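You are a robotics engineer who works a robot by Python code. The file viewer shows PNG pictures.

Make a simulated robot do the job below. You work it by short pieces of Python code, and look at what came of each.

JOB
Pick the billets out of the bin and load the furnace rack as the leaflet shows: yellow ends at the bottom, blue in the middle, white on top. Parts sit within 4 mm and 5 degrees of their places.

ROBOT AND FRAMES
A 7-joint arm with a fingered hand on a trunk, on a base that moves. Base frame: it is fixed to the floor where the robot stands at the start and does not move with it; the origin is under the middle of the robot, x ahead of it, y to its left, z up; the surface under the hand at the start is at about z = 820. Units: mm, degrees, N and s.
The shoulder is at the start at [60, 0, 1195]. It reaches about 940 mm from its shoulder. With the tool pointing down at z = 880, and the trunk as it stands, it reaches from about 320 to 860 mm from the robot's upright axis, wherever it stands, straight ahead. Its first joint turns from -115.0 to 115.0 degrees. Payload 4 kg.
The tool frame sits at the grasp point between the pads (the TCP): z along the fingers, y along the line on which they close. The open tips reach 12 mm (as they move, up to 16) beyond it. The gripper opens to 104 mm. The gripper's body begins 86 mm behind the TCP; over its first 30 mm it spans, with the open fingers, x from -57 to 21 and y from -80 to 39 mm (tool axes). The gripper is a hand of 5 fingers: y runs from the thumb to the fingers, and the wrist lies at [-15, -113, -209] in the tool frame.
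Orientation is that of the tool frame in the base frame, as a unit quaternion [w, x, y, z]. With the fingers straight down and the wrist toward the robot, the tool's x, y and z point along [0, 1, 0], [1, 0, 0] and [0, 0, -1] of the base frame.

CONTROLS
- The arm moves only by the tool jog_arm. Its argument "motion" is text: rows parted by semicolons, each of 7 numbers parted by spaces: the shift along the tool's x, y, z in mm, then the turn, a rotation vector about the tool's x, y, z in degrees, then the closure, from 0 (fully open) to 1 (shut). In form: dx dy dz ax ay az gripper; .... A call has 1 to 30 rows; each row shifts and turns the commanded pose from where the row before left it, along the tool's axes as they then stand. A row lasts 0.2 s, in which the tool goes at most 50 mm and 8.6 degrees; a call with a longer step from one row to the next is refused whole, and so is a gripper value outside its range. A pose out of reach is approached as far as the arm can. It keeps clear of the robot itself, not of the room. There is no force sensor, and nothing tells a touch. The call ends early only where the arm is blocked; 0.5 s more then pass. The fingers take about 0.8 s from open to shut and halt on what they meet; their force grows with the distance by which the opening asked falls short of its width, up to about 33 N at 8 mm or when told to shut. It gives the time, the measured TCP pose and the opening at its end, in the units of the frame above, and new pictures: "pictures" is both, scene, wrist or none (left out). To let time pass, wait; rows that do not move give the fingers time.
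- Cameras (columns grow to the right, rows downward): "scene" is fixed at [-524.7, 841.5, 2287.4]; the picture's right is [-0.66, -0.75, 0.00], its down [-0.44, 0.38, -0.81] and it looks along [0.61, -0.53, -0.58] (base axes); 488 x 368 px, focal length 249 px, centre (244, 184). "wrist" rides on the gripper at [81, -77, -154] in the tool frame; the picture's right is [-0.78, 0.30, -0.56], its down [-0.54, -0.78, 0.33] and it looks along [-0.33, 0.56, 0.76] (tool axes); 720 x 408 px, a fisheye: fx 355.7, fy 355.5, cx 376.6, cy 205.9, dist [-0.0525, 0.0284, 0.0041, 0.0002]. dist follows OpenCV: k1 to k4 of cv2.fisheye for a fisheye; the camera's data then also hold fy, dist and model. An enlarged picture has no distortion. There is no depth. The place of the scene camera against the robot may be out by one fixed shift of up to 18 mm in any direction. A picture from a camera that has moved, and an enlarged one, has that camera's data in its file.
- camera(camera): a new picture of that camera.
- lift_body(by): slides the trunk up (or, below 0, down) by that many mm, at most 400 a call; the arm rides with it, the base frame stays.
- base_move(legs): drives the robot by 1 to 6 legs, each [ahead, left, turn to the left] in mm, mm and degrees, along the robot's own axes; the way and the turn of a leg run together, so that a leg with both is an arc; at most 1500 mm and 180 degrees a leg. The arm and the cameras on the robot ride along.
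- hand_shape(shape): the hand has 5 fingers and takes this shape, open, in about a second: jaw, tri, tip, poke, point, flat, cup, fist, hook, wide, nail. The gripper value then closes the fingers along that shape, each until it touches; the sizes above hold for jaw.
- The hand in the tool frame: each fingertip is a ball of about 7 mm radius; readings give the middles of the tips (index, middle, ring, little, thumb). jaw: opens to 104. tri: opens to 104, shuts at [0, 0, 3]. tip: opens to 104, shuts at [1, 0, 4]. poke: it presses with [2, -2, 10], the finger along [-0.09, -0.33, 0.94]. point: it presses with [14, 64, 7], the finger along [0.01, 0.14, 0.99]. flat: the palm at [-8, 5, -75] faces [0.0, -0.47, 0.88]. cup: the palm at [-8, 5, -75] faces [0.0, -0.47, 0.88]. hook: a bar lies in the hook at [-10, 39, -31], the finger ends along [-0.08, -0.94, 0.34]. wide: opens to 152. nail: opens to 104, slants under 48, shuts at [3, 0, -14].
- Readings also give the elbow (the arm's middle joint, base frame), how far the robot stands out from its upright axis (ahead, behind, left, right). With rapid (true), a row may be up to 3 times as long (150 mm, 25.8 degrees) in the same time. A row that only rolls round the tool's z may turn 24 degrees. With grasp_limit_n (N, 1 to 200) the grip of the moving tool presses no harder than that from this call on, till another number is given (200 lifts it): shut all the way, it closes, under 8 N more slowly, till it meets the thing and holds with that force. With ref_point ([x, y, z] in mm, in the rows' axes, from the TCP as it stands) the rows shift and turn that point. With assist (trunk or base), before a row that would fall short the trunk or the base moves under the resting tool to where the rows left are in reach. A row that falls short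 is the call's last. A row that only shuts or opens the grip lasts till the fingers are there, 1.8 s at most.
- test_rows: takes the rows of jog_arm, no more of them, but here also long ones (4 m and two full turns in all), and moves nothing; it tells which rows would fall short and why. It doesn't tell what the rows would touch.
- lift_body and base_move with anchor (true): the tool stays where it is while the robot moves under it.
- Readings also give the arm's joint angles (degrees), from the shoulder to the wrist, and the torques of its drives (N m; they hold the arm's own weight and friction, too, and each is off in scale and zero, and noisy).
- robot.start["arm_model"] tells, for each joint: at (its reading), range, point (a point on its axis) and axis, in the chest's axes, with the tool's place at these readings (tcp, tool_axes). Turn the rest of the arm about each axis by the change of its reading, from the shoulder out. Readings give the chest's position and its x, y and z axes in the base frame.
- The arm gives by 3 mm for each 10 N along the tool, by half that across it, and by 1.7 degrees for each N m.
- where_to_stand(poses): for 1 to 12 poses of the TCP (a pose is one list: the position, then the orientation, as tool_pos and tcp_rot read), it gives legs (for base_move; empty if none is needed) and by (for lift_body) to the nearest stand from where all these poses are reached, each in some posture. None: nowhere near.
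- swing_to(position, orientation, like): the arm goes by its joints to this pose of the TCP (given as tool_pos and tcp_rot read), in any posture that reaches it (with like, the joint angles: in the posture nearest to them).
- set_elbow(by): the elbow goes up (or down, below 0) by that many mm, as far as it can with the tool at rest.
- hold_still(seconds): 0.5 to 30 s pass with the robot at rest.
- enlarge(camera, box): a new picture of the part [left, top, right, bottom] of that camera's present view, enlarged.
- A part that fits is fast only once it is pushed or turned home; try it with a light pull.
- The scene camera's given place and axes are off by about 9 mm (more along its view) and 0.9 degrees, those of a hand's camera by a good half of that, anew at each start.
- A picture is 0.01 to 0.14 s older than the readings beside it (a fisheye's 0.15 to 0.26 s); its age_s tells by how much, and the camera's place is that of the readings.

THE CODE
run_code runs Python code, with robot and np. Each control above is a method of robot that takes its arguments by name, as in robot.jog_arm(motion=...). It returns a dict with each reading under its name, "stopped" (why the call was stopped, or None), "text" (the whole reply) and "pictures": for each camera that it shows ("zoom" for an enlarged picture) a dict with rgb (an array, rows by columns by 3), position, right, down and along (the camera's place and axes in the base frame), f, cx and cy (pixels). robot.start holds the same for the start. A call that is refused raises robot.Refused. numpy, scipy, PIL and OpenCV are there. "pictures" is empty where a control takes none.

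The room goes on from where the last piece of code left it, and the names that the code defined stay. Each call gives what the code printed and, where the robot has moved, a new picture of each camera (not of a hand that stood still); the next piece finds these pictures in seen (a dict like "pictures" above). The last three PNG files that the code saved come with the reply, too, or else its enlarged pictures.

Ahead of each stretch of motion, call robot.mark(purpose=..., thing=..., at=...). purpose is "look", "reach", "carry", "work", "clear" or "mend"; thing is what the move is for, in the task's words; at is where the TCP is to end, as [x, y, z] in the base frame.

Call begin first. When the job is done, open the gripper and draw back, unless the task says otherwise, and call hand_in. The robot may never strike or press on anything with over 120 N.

Request:
begin()

```text
The code runs in /workdir/runs/start0.
time_s: 0.0
tool_pos: [483.8, -20.5, 1099.7]
tcp_rot: [-0.001, 0.707, 0.708, 0.0]
width: 103.4
shape: jaw
fingertips: [[5.7, 58.7, 3.5], [-11.4, 59.3, 4.1], [-28.1, 58.9, 0.3], [-43.7, 57.2, -19.4], [0.2, -59.7, 1.5]]
joint angles: [29.4, 8.8, 24.3, 123.4, 1.7, 11.8, -8.2]
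joint torques: [-0.1, -8.53, 0.4, -6.94, 0.05, -0.78, 0.01]
elbow: [106.9, -27.4, 1542.5]
trunk travel left (down, up): [-775.0, 215.0]
robot x, y, heading: [1.2, 0.0, -0.2]
stands out: [560.0, 276.0, 276.0, 276.0]
chest position: [1.2, 0.8, 1195.7]
chest axes: [[1.0, 0.0, -0.0009], [0.0, 1.0, -0.0005], [0.0009, 0.0005, 1.0]]
at 0 s; pictures: scene, wrist
```

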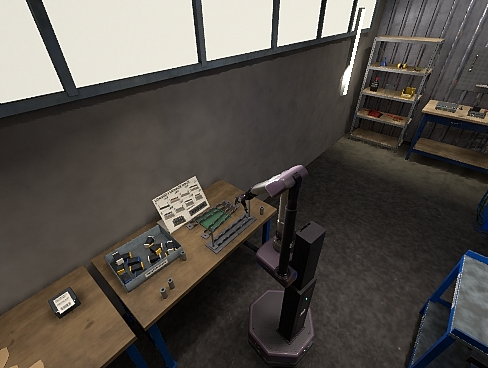

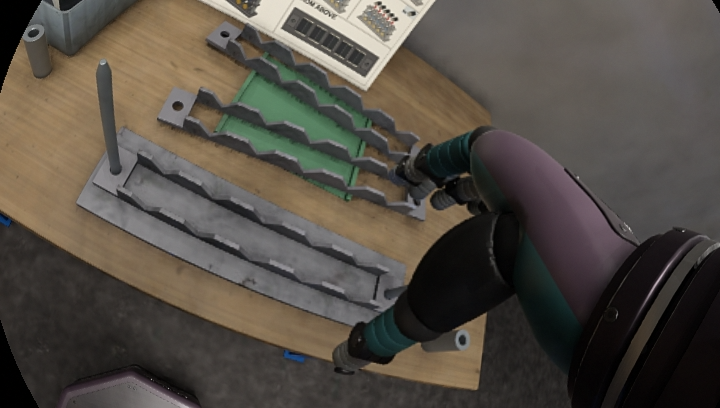

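```python
print(robot.start.keys())
print(robot.start['arm_model'])
for k,v in robot.start['pictures'].items():
    print(k,{a:b for a,b in v.items() if a!='rgb'})
r=robot.enlarge(camera='scene',box=[145,170,215,235])
print(r['text']); print(r['pictures']['zoom']['rgb'].shape)
r=robot.enlarge(camera='scene',box=[100,215,195,305])
r=robot.enlarge(camera='scene',box=[180,185,280,260])
```

```text
dict_keys(['stopped', 'text', 'time_s', 'tool_pos', 'tcp_rot', 'width', 'shape', 'fingertips', 'joint angles', 'joint torques', 'elbow', 'trunk travel left (down, up)', 'robot x, y, heading', 'stands out', 'chest position', 'chest axes', 'pictures', 'arm_model'])
{'at': [29.44, 8.84, 24.28, 123.37, 1.74, 11.76, -8.21], 'range': [[-112.0, 112.0], [-18.0, 155.0], [-147.0, 147.0], [2.0, 152.0], [-164.0, 164.0], [-115.0, 115.0], [-172.0, 172.0]], 'point': [[59.0, -0.5, -99.8], [58.9, -0.6, 0.2], [72.9, -8.6, 103.9], [105.5, -27.2, 346.0], [189.5, -30.4, 272.1], [368.2, -37.3, 115.1], [410.4, -37.3, 59.2]], 'axis': [[0.0009, 0.0005, -1.0], [0.4915, 0.8709, 0.0009], [0.1329, -0.076, 0.9882], [0.0942, 0.9935, 0.0637], [0.7508, -0.0288, -0.6599], [0.114, 0.9897, 0.0864], [0.6025, 0.0003, -0.7982]], 'slides': [False, False, False, False, False, False, False], 'tcp': [481.9, -22.2, -94.0], 'tool_axes': [[0.0, 1.0, 0.0004], [1.0, 0.0, 0.0008], [0.0008, 0.0004, -1.0]]}
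scene {'position': array([-524.7,  841.5, 2287.4]), 'right': array([-0.6584, -0.7526,  0.    ]), 'down': array([-0.4397,  0.3846, -0.8116]), 'along': array([ 0.6109, -0.5344, -0.5842]), 'f': 248.7, 'cx': 244.0, 'cy': 184.0, 'age_s': 0.038}
wrist {'position': array([ 407. ,   58. , 1253.3]), 'right': array([ 0.296 , -0.776 ,  0.5571]), 'down': array([-0.7774, -0.5345, -0.3315]), 'along': array([ 0.5549, -0.3349, -0.7615]), 'f': 355.7, 'cx': 376.6, 'cy': 205.9, 'fy': 355.5, 'dist': array([-0.0525,  0.0284,  0.0041,  0.0002]), 'model': 'fisheye', 'age_s': 0.232}
5.66 times; it has an f, cx and cy of its own
(368, 488, 3)
at 0 s; pictures: 002_zoom.png, 003_zoom.png, 004_zoom.png
```

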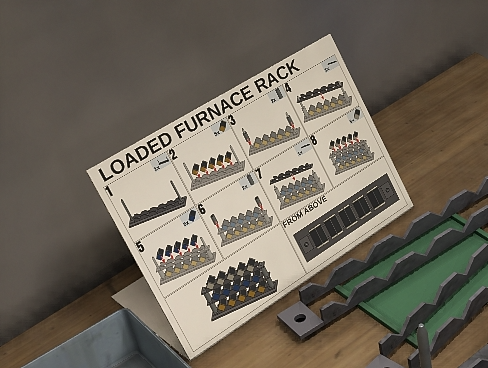

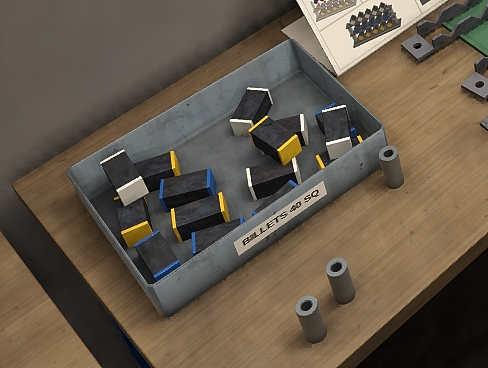

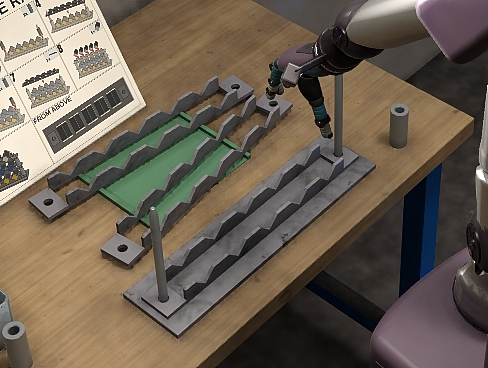

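```python
import cv2
from PIL import Image
def sv(p,name,scale=2):
    im=p['rgb'] if isinstance(p,dict) else p
    im=cv2.resize(im,None,fx=scale,fy=scale,interpolation=cv2.INTER_CUBIC)
    Image.fromarray(im).save(name)
def zoom(cam,box,name=None,scale=2):
    r=robot.enlarge(camera=cam,box=box)
    p=r['pictures']['zoom']
    if name: sv(p,name,scale)
    return p
p=zoom('scene',[150,173,210,235],'a.png',3)
print({a:b for a,b in p.items() if a!='rgb'})
p=zoom('wrist',[200,0,440,110],'b.png',2)
print({a:b for a,b in p.items() if a!='rgb'})
```

```text
{'position': array([-524.7,  841.5, 2287.4]), 'right': array([-0.6584, -0.7526,  0.    ]), 'down': array([-0.4397,  0.3846, -0.8116]), 'along': array([ 0.6109, -0.5344, -0.5842]), 'f': 1476.1, 'cx': 623.9, 'cy': 65.3, 'age_s': 0.038}
{'position': array([ 407. ,   58. , 1253.3]), 'right': array([ 0.296 , -0.776 ,  0.5571]), 'down': array([-0.7774, -0.5345, -0.3315]), 'along': array([ 0.5549, -0.3349, -0.7615]), 'f': 846.8, 'cx': 543.5, 'cy': 795.9, 'age_s': 0.232}
at 0 s; pictures: a.png, b.png
```

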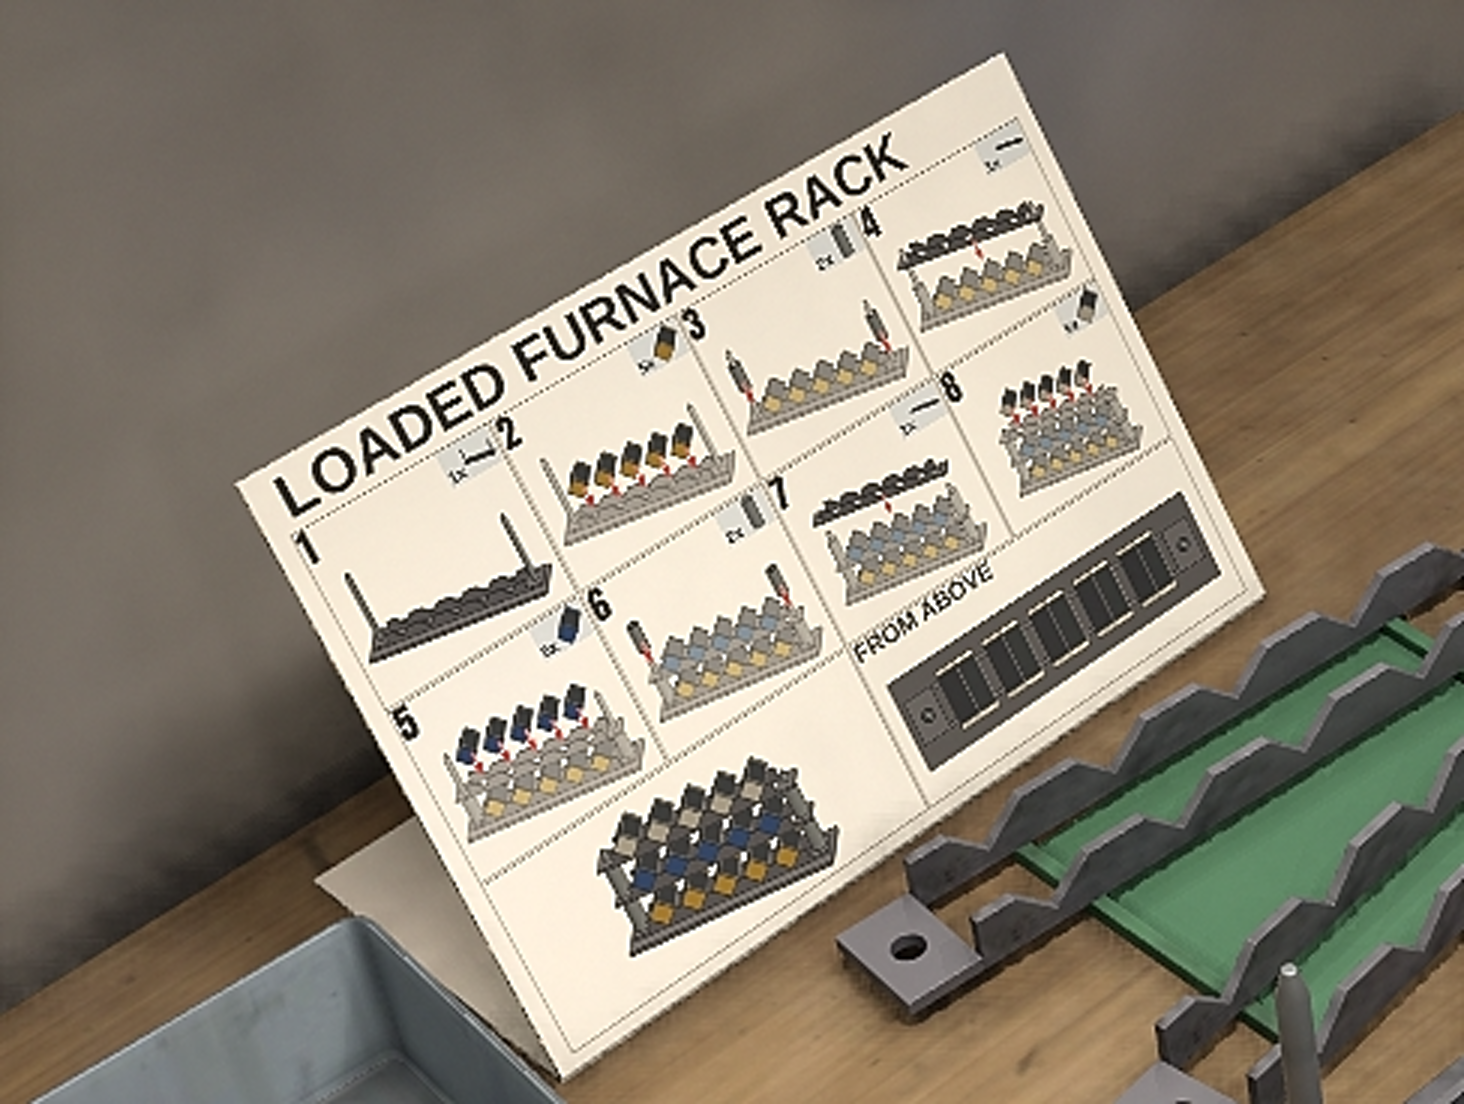

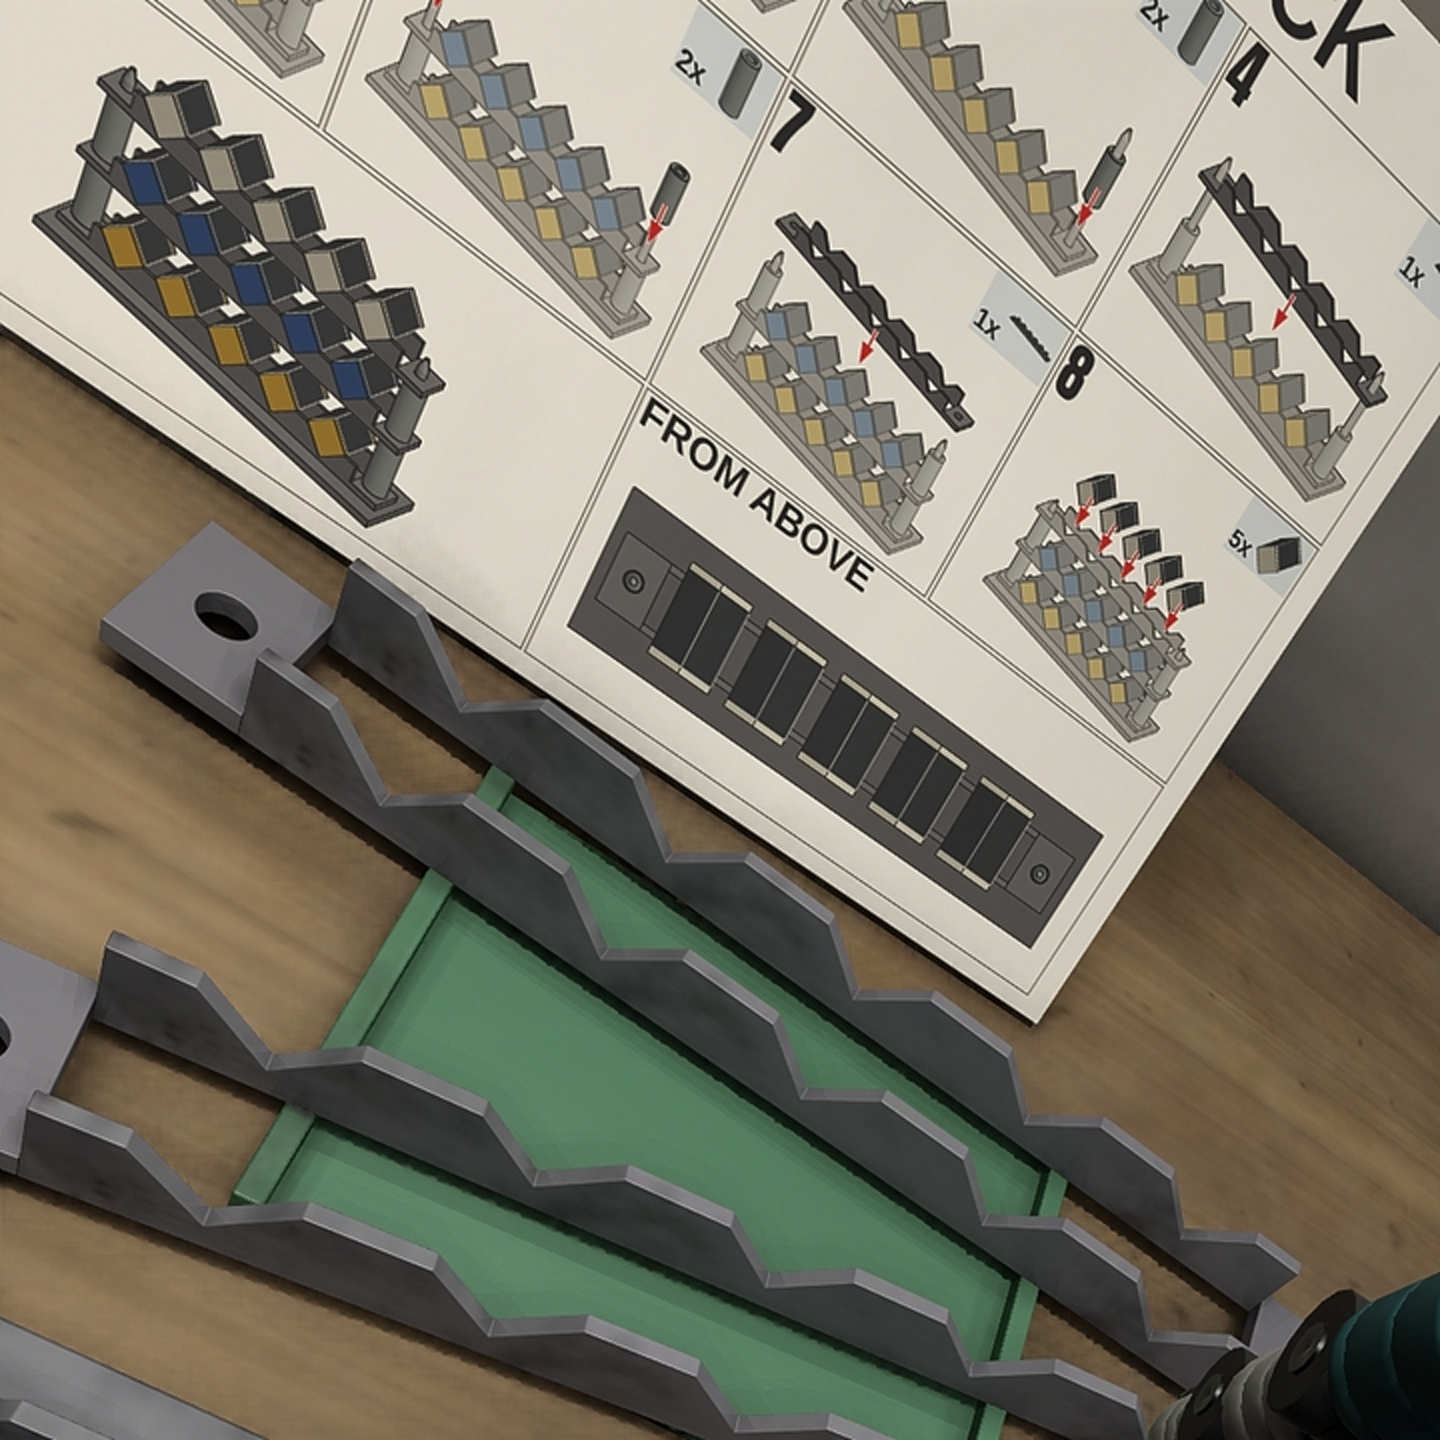

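```python
W0=robot.start['pictures']['wrist']; S0=robot.start['pictures']['scene']
z1=zoom('wrist',[60,40,260,260],'a.png',2)
z2=zoom('wrist',[290,170,490,370],'b.png',2)
z3=zoom('scene',[104,222,188,296],'c.png',3)
for p in (z1,z2,z3): print(p['rgb'].shape,{a:b for a,b in p.items() if a!='rgb'})
```

```text
(720, 720, 3) {'position': array([ 407. ,   58. , 1253.3]), 'right': array([ 0.296 , -0.776 ,  0.5571]), 'down': array([-0.7774, -0.5345, -0.3315]), 'along': array([ 0.5549, -0.3349, -0.7615]), 'f': 648.5, 'cx': 943.8, 'cy': 535.2, 'age_s': 0.232}
(720, 720, 3) {'position': array([ 407. ,   58. , 1253.3]), 'right': array([ 0.296 , -0.776 ,  0.5571]), 'down': array([-0.7774, -0.5345, -0.3315]), 'along': array([ 0.5549, -0.3349, -0.7615]), 'f': 1133.3, 'cx': 308.2, 'cy': 121.7, 'age_s': 0.232}
(368, 488, 3) {'position': array([-524.7,  841.5, 2287.4]), 'right': array([-0.6584, -0.7526,  0.    ]), 'down': array([-0.4397,  0.3846, -0.8116]), 'along': array([ 0.6109, -0.5344, -0.5842]), 'f': 1236.8, 'cx': 731.4, 'cy': -189.0, 'age_s': 0.038}
at 0 s; pictures: a.png, b.png, c.png
```

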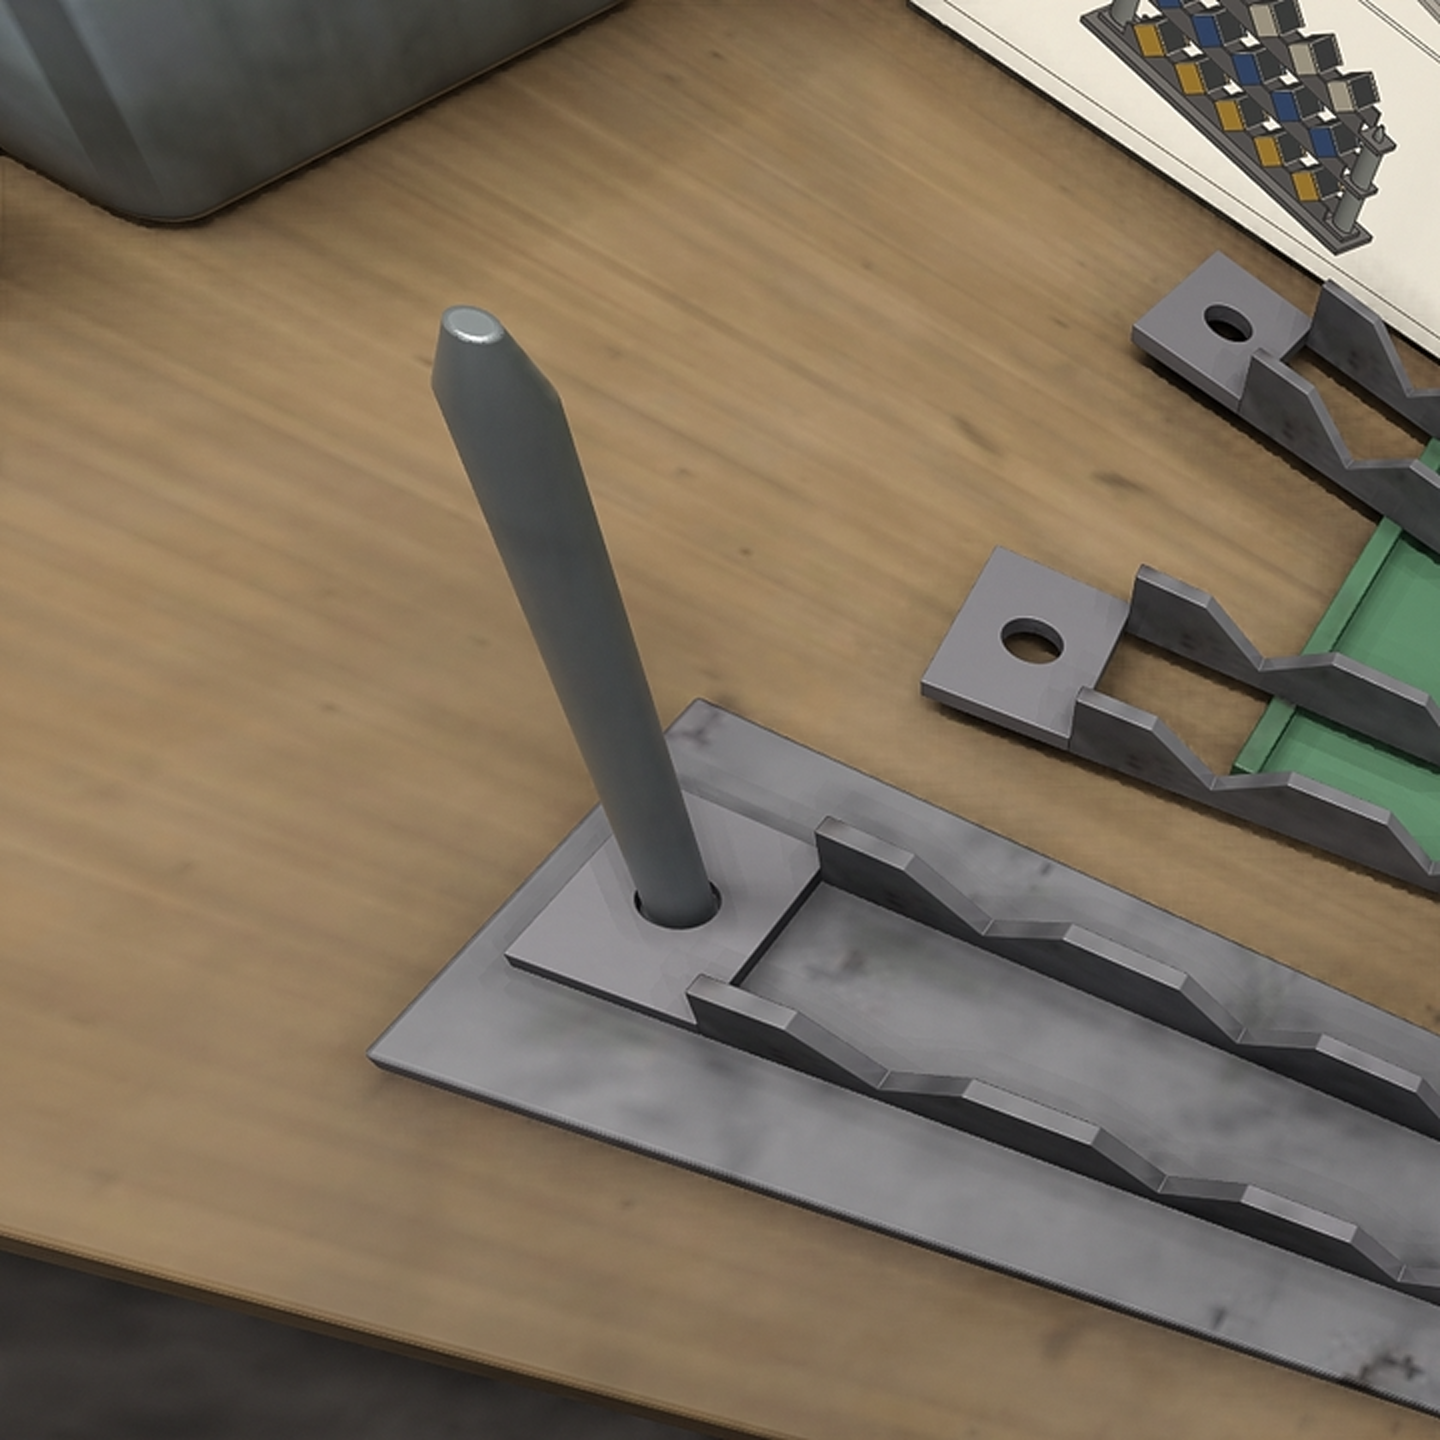

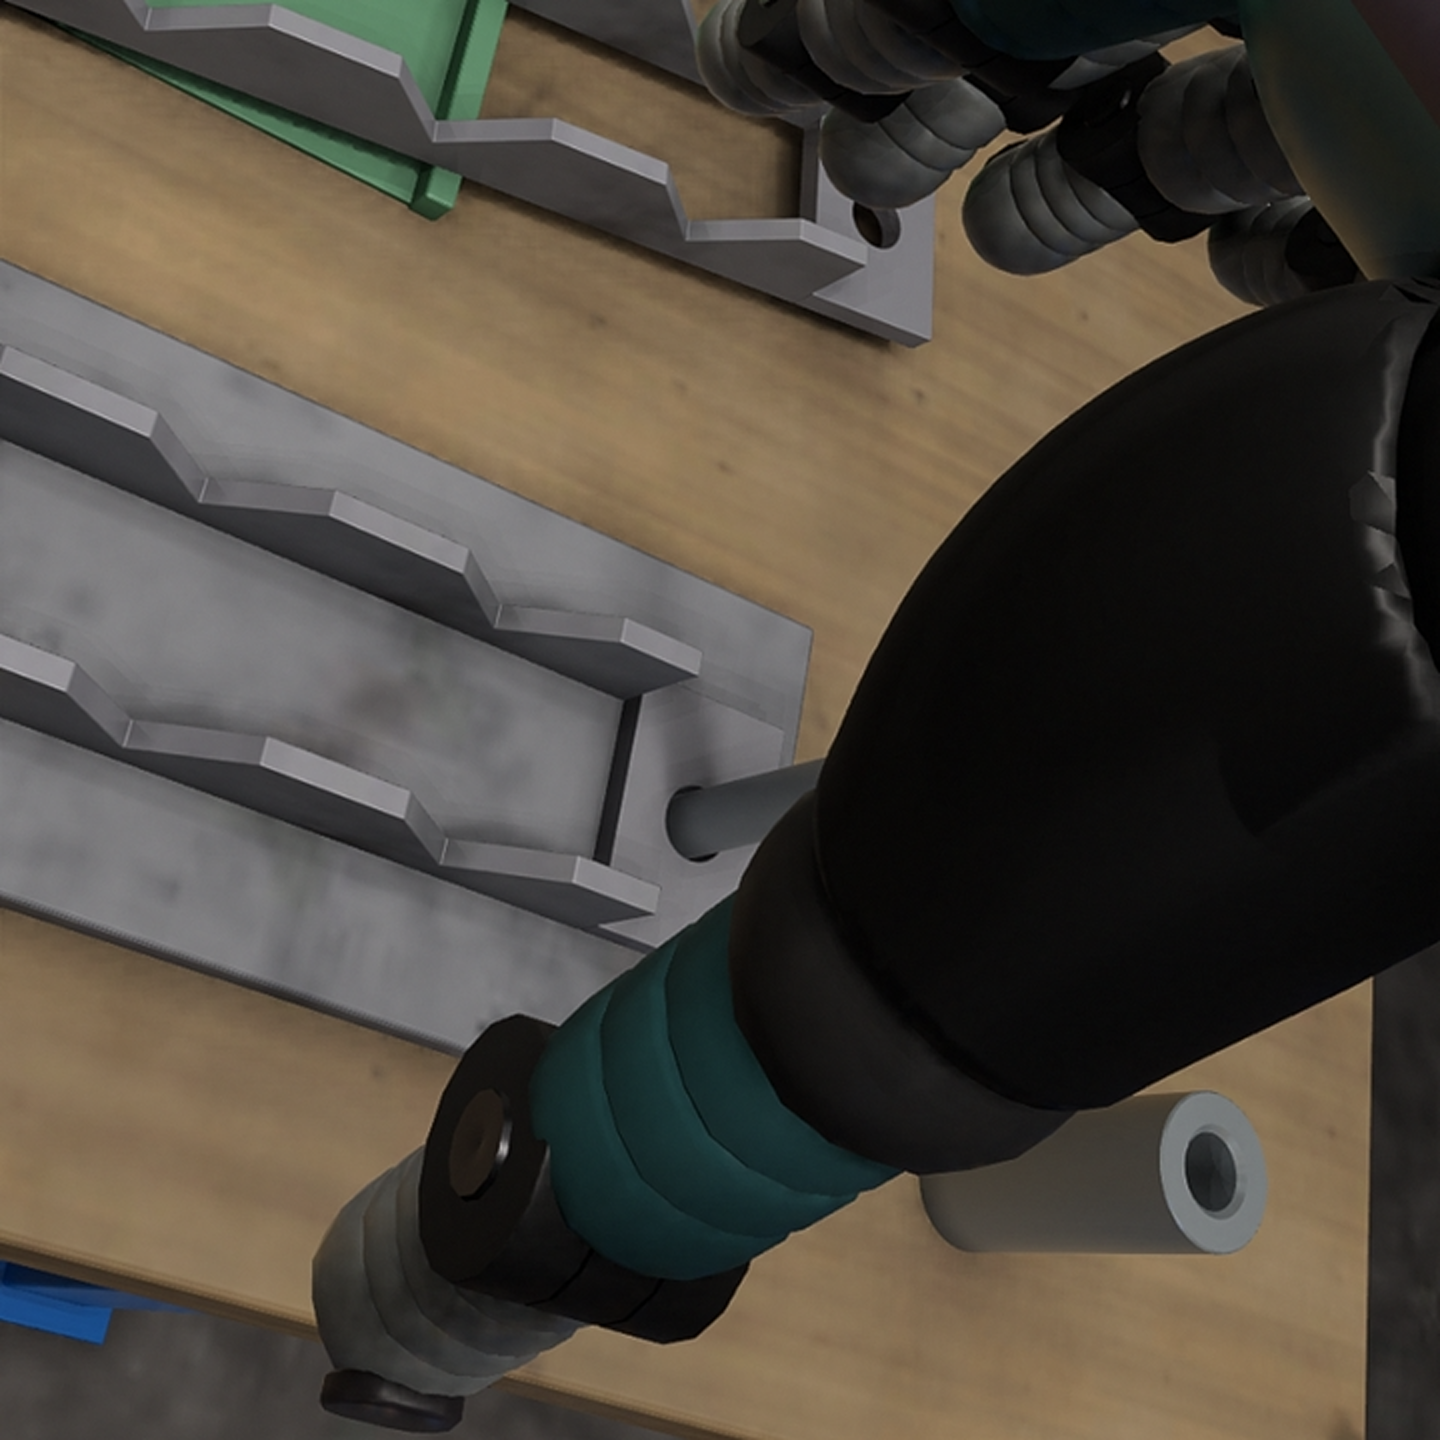

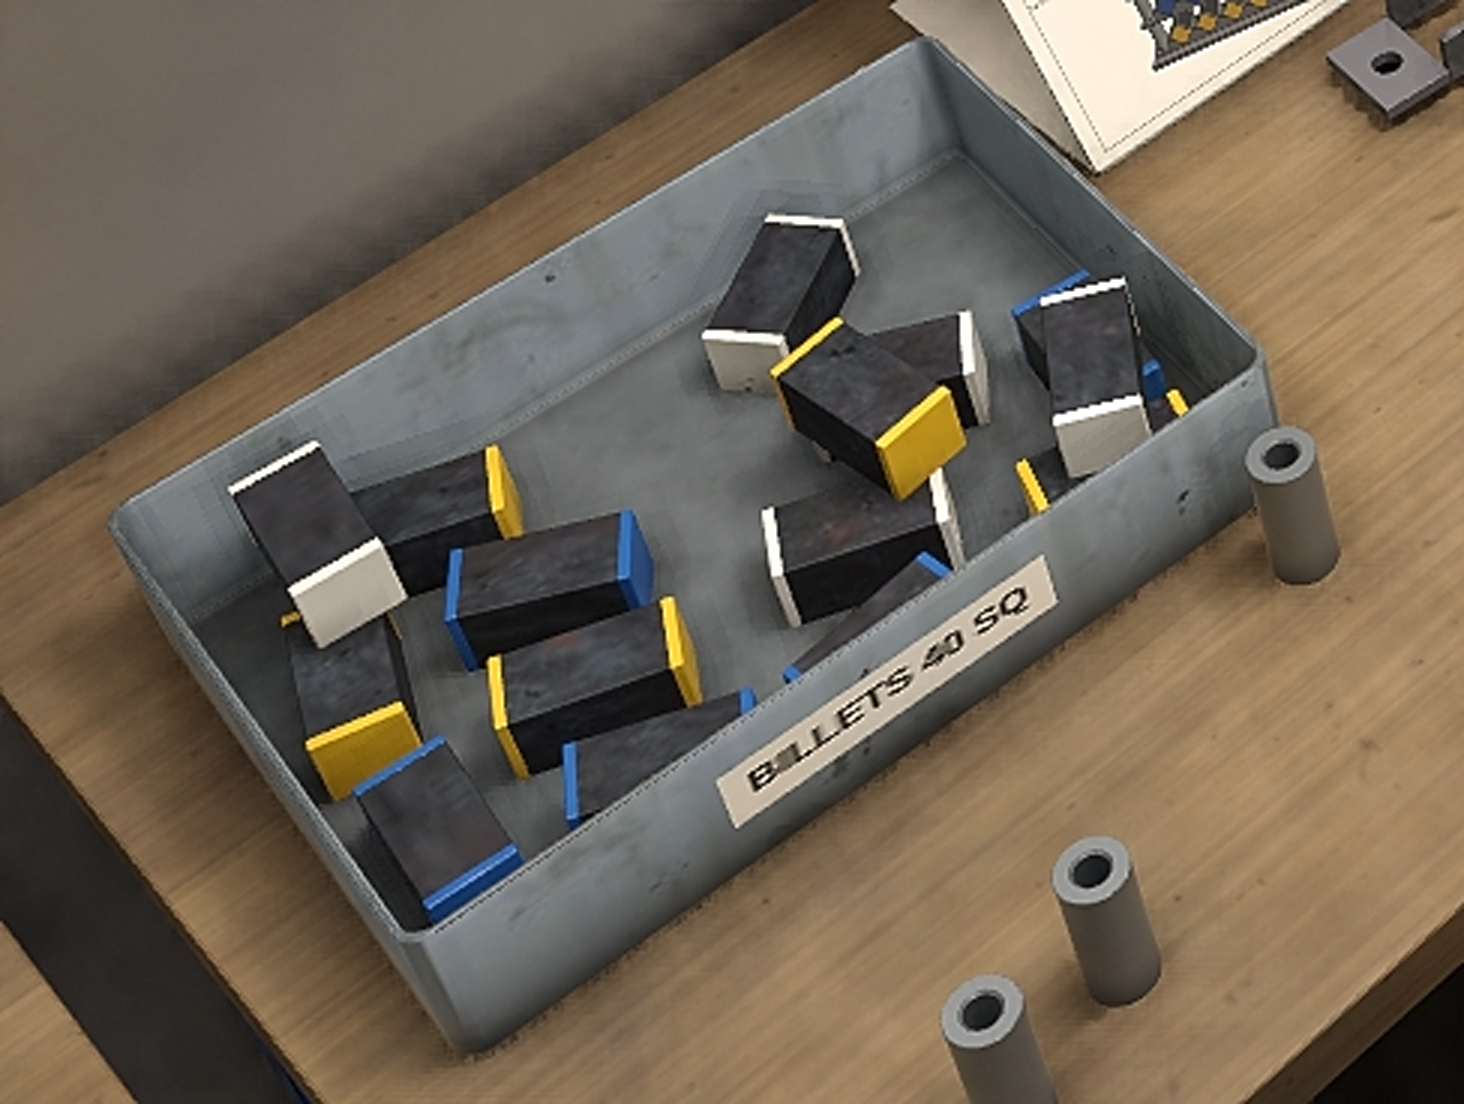

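```python
from scipy.spatial.transform import Rotation as Rot
from scipy.optimize import least_squares
np.set_printoptions(precision=2,suppress=True,linewidth=160)
def camR(p):
    M=np.array([p['right'],p['down'],p['along']]).T
    u,s,vt=np.linalg.svd(M); return u@vt
def ray(p,uv,s=1):
    uv=np.array(uv,float)/s
    if p.get('model')=='fisheye':
        K=np.array([[p['f'],0,p['cx']],[0,p['fy'],p['cy']],[0,0,1]])
        xy=cv2.fisheye.undistortPoints(uv.reshape(1,1,2),K,np.array(p['dist'])).ravel()
    else: xy=np.array([(uv[0]-p['cx'])/p['f'],(uv[1]-p['cy'])/p['f']])
    d=camR(p)@np.array([xy[0],xy[1],1]); return np.array(p['position'],float),d/np.linalg.norm(d)
def atz(p,uv,z,s=1):
    o,d=ray(p,uv,s); return o+d*(z-o[2])/d[2]
def proj(p,X,s=1):
    X=np.atleast_2d(X); c=(X-p['position'])@camR(p)
    if p.get('model')=='fisheye':
        r=np.hypot(c[:,0],c[:,1]); th=np.arctan2(r,c[:,2]); k=p['dist']
        td=th*(1+k[0]*th**2+k[1]*th**4+k[2]*th**6+k[3]*th**8)
        return s*np.c_[p['f']*td*c[:,0]/r+p['cx'],p['fy']*td*c[:,1]/r+p['cy']]
    return s*np.c_[p['f']*c[:,0]/c[:,2]+p['cx'],p['f']*c[:,1]/c[:,2]+p['cy']]
def tri(rays):
    A=np.zeros((3,3));b=np.zeros(3)
    for o,d in rays:
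        M=np.eye(3)-np.outer(d,d);A+=M;b+=M@o
    X=np.linalg.solve(A,b)
    return X,[round(float(np.linalg.norm(np.cross(X-o,d))),1) for o,d in rays]
z4=zoom('scene',[195,195,270,256],'a.png',3)
print('rack base corners',atz(z1,(368,1052),828,2),atz(z1,(699,699),828,2),atz(z2,(812,630),828,2))
print('post feet',atz(z1,(678,903),834,2),atz(z2,(697,823),834,2))
print('notch near',[atz(z1,q,836,2) for q in [(884,1080),(1163,1184),(1402,1273)]],[atz(z2,q,836,2) for q in [(127,734),(444,851)]])
print('notch far',[atz(z1,q,836,2) for q in [(989,927),(1245,1036)]],[atz(z2,q,836,2) for q in [(204,490),(499,614)]])
print('trays holes',atz(z1,(1032,640),838,2),atz(z2,(875,225),838,2),atz(z1,(1228,323),838,2))
print('sleeve',atz(z2,(1214,1172),890,2),atz(z2,(972,1175),820,2))
print('bin rim',[atz(z3,q,900,3) for q in [(108,515),(930,35),(1268,352),(410,945)]])
print('sleeves',[atz(z3,q,890,3) for q in [(1281,455),(1092,870),(983,1010)]])
```

```text
rack base corners [473.14 233.56 828.  ] [589.95 249.23 828.  ] [ 654.4  -214.35  828.  ]
post feet [535.43 213.01 834.  ] [ 593.04 -195.28  834.  ]
notch near [array([518.81, 149.34, 836.  ]), array([528.77,  77.61, 836.  ]), array([538.78,   5.77, 836.  ])] [array([548.26, -65.89, 836.  ]), array([ 558.47, -137.95,  836.  ])]
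notch far [array([570.74, 156.35, 836.  ]), array([581.  ,  83.84, 836.  ])] [array([600.36, -58.94, 836.  ]), array([ 610.83, -130.82,  836.  ])]
trays holes [658.76 202.42 838.  ] [ 762.44 -192.36  838.  ] [821.66 236.87 838.  ]
sleeve [ 559.25 -309.21  890.  ] [ 557.71 -303.66  820.  ]
bin rim [array([916.75, 843.12, 900.  ]), array([955.72, 423.77, 900.  ]), array([652.63, 397.57, 900.  ]), array([610.03, 817.65, 900.  ])]
sleeves [array([602.93, 420.75, 890.  ]), array([464.68, 589.79, 890.  ]), array([436.21, 653.17, 890.  ])]
at 0 s; pictures: a.png
```

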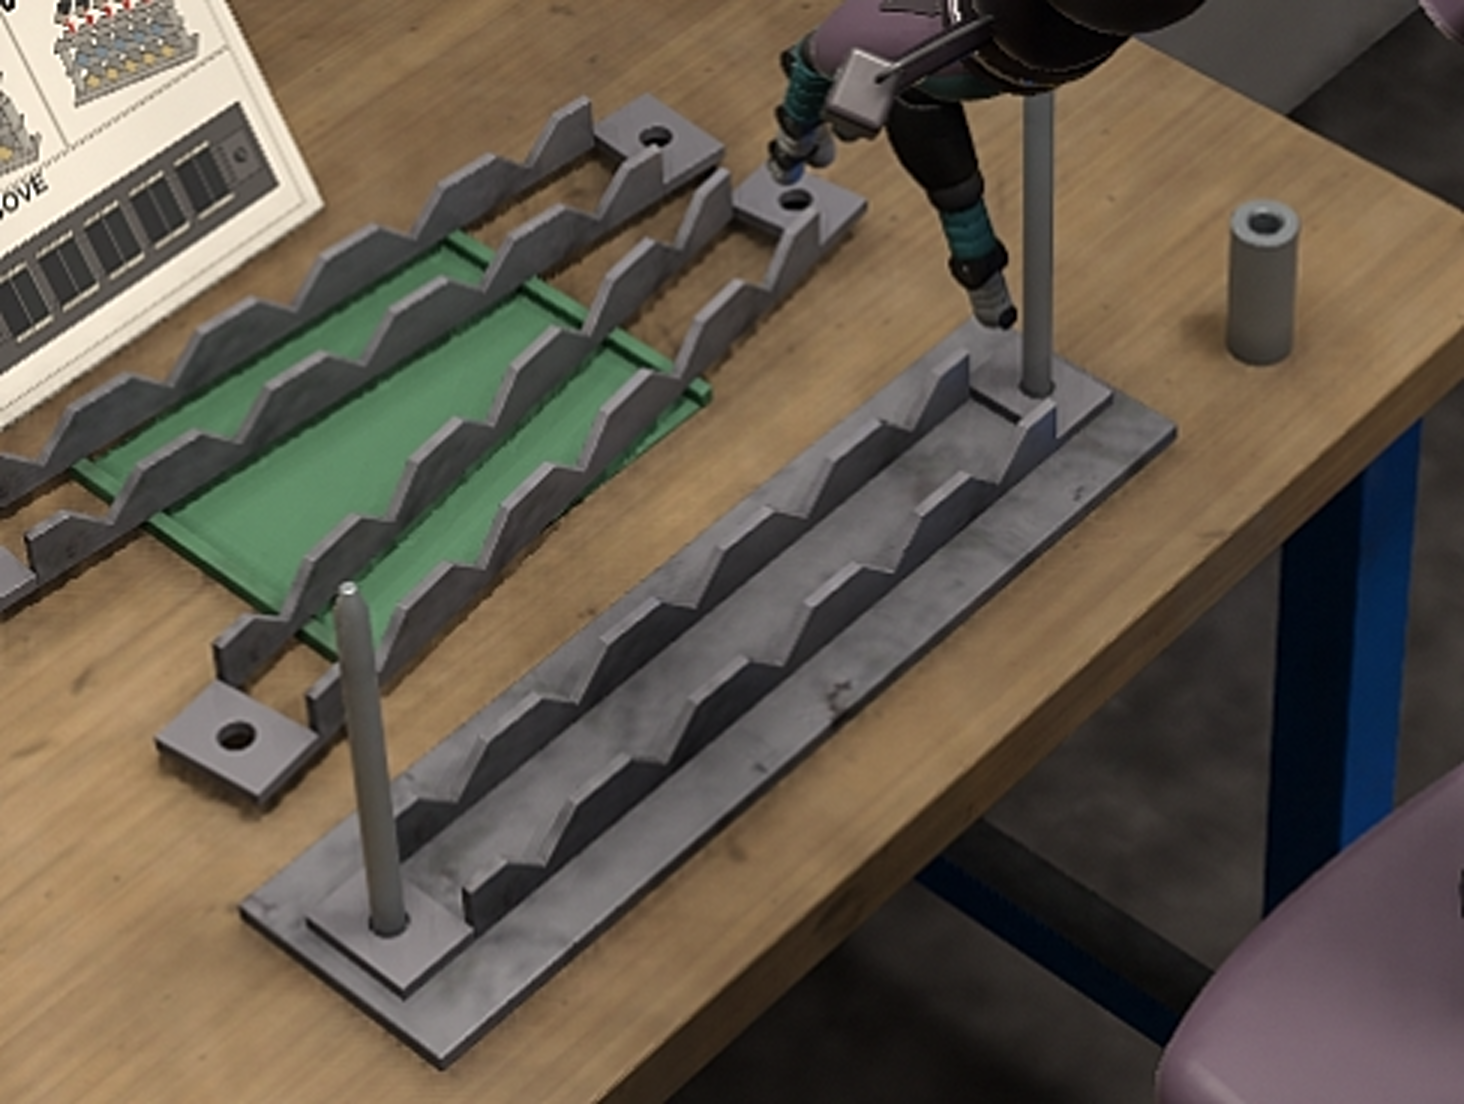

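```python
z5=zoom('scene',[130,160,370,368],'a.png',3)
z6=zoom('scene',[225,205,335,310],'b.png',3)
pairs=[((368,1052),(241,906)),((678,903),(388,921)),((472,325),(348,590)),((1032,640),(236,736)),((921,684),(157,739))]
for a,b in pairs: print(tri([ray(z1,a,2),ray(z4,b,3)]))
pairs=[((697,823),(1037,391)),((1214,1172),(1265,219)),((875,225),(795,200))]
for a,b in pairs: print(tri([ray(z2,a,2),ray(z4,b,3)]))
print('edge',atz(z1,(0,1228),820,2),atz(z1,(760,1425),820,2),atz(z2,(0,1237),820,2),atz(W0,(478,388),820))
```

```text
(array([504.18, 243.9 , 888.94]), [50.3, 50.3])
(array([533.44, 208.45, 852.61]), [4.0, 4.0])
(array([ 535.62,  209.71, 1038.85]), [4.6, 4.6])
(array([655.96, 199.63, 851.99]), [5.0, 5.0])
(array([648.65, 222.78, 850.91]), [28.4, 28.4])
(array([ 569.62, -168.91,  885.44]), [4.3, 4.3])
(array([ 554.9 , -298.03,  914.  ]), [9.6, 9.6])
(array([ 649.29, -106.92,  979.57]), [6.5, 6.5])
edge [414.98 254.02 820.  ] [434.58 120.76 820.  ] [461.72 -88.67 820.  ] [ 514.77 -449.35  820.  ]
at 0 s; pictures: a.png, b.png
```

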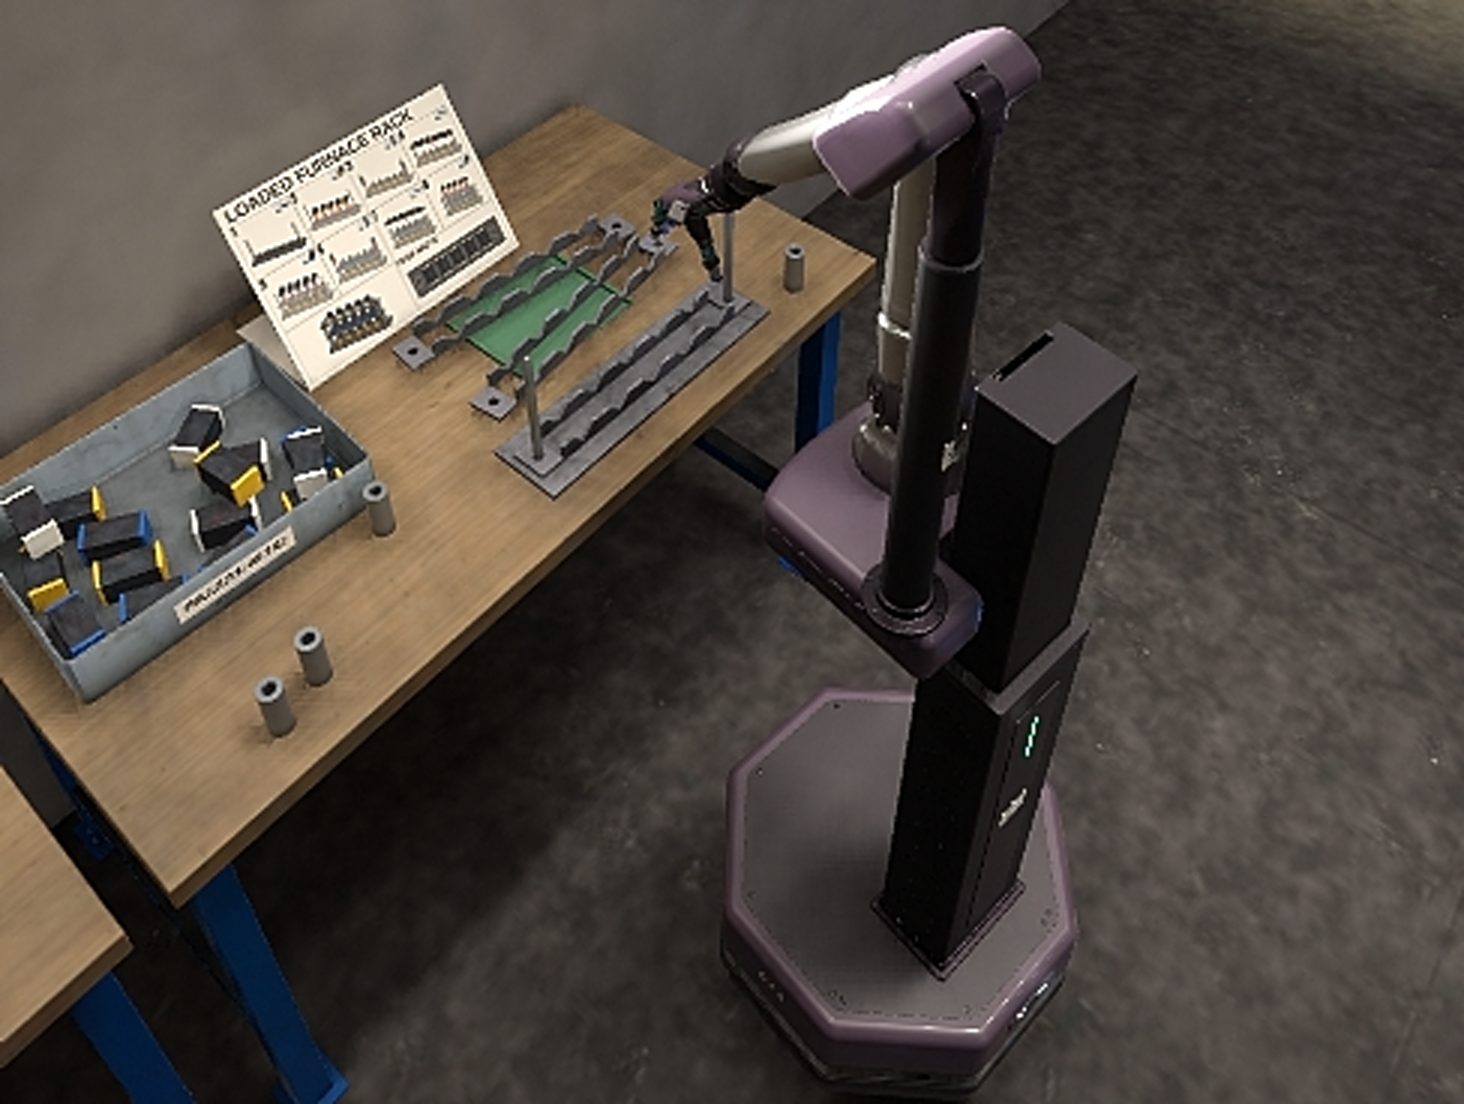

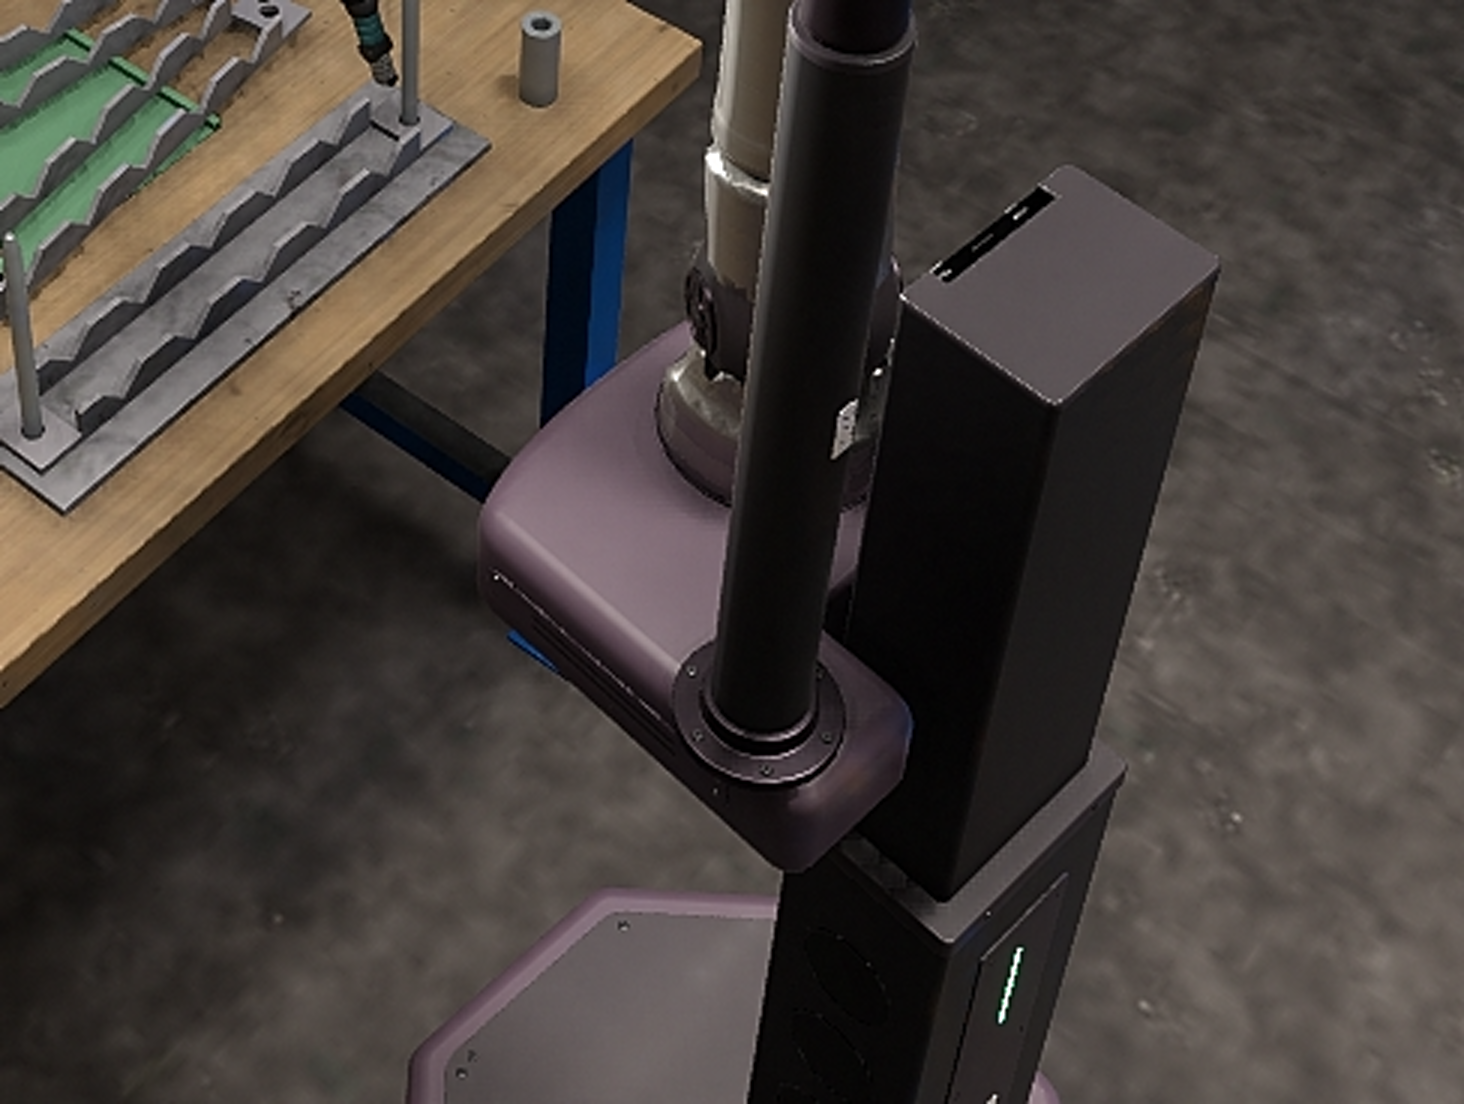

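```python
import time,pickle
za=zoom('wrist',[150,60,290,200],'a.png',2)
zb=zoom('wrist',[280,100,430,240],'b.png',2)
zc=zoom('wrist',[170,160,330,320],'c.png',2)
zd=zoom('wrist',[10,10,90,90])
zl=zoom('wrist',[200,0,440,110])
AM=robot.start['arm_model']
def fk(q):
    R=np.eye(3);t=np.zeros(3);pts=[]
    for i in range(7):
        a=np.array(AM['axis'][i]);a=a/np.linalg.norm(a);p=np.array(AM['point'][i])
        pts.append(R@p+t)
        Ri=Rot.from_rotvec(a*np.radians(q[i]-AM['at'][i])).as_matrix()
        t=R@(p-Ri@p)+t;R=R@Ri
    return R@np.array(AM['tcp'])+t,R@np.array(AM['tool_axes']).T,np.array(pts)
print(fk(AM['at']))
print(fk([0,0,0,0,0,0,0]))
```

```text
(array([481.9, -22.2, -94. ]), array([[ 0.,  1.,  0.],
       [ 1.,  0.,  0.],
       [ 0.,  0., -1.]]), array([[ 59. ,  -0.5, -99.8],
       [ 58.9,  -0.6,   0.2],
       [ 72.9,  -8.6, 103.9],
       [105.5, -27.2, 346. ],
       [189.5, -30.4, 272.1],
       [368.2, -37.3, 115.1],
       [410.4, -37.3,  59.2]]))
(array([ 93.43,  14.01, 935.47]), array([[ 0. , -0.8,  0.6],
       [ 1. , -0. , -0. ],
       [ 0. ,  0.6,  0.8]]), array([[ 59.  ,  -0.5 , -99.8 ],
       [ 58.93,  -0.6 ,   0.2 ],
       [ 58.88,  -0.65, 105.15],
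       [ 58.69,  -0.75, 350.14],
       [ 58.65,  -0.77, 462.06],
       [ 58.4 ,  -0.9 , 700.04],
       [ 58.34,  -0.95, 770.08]]))
at 0 s; pictures: a.png, b.png, c.png
```

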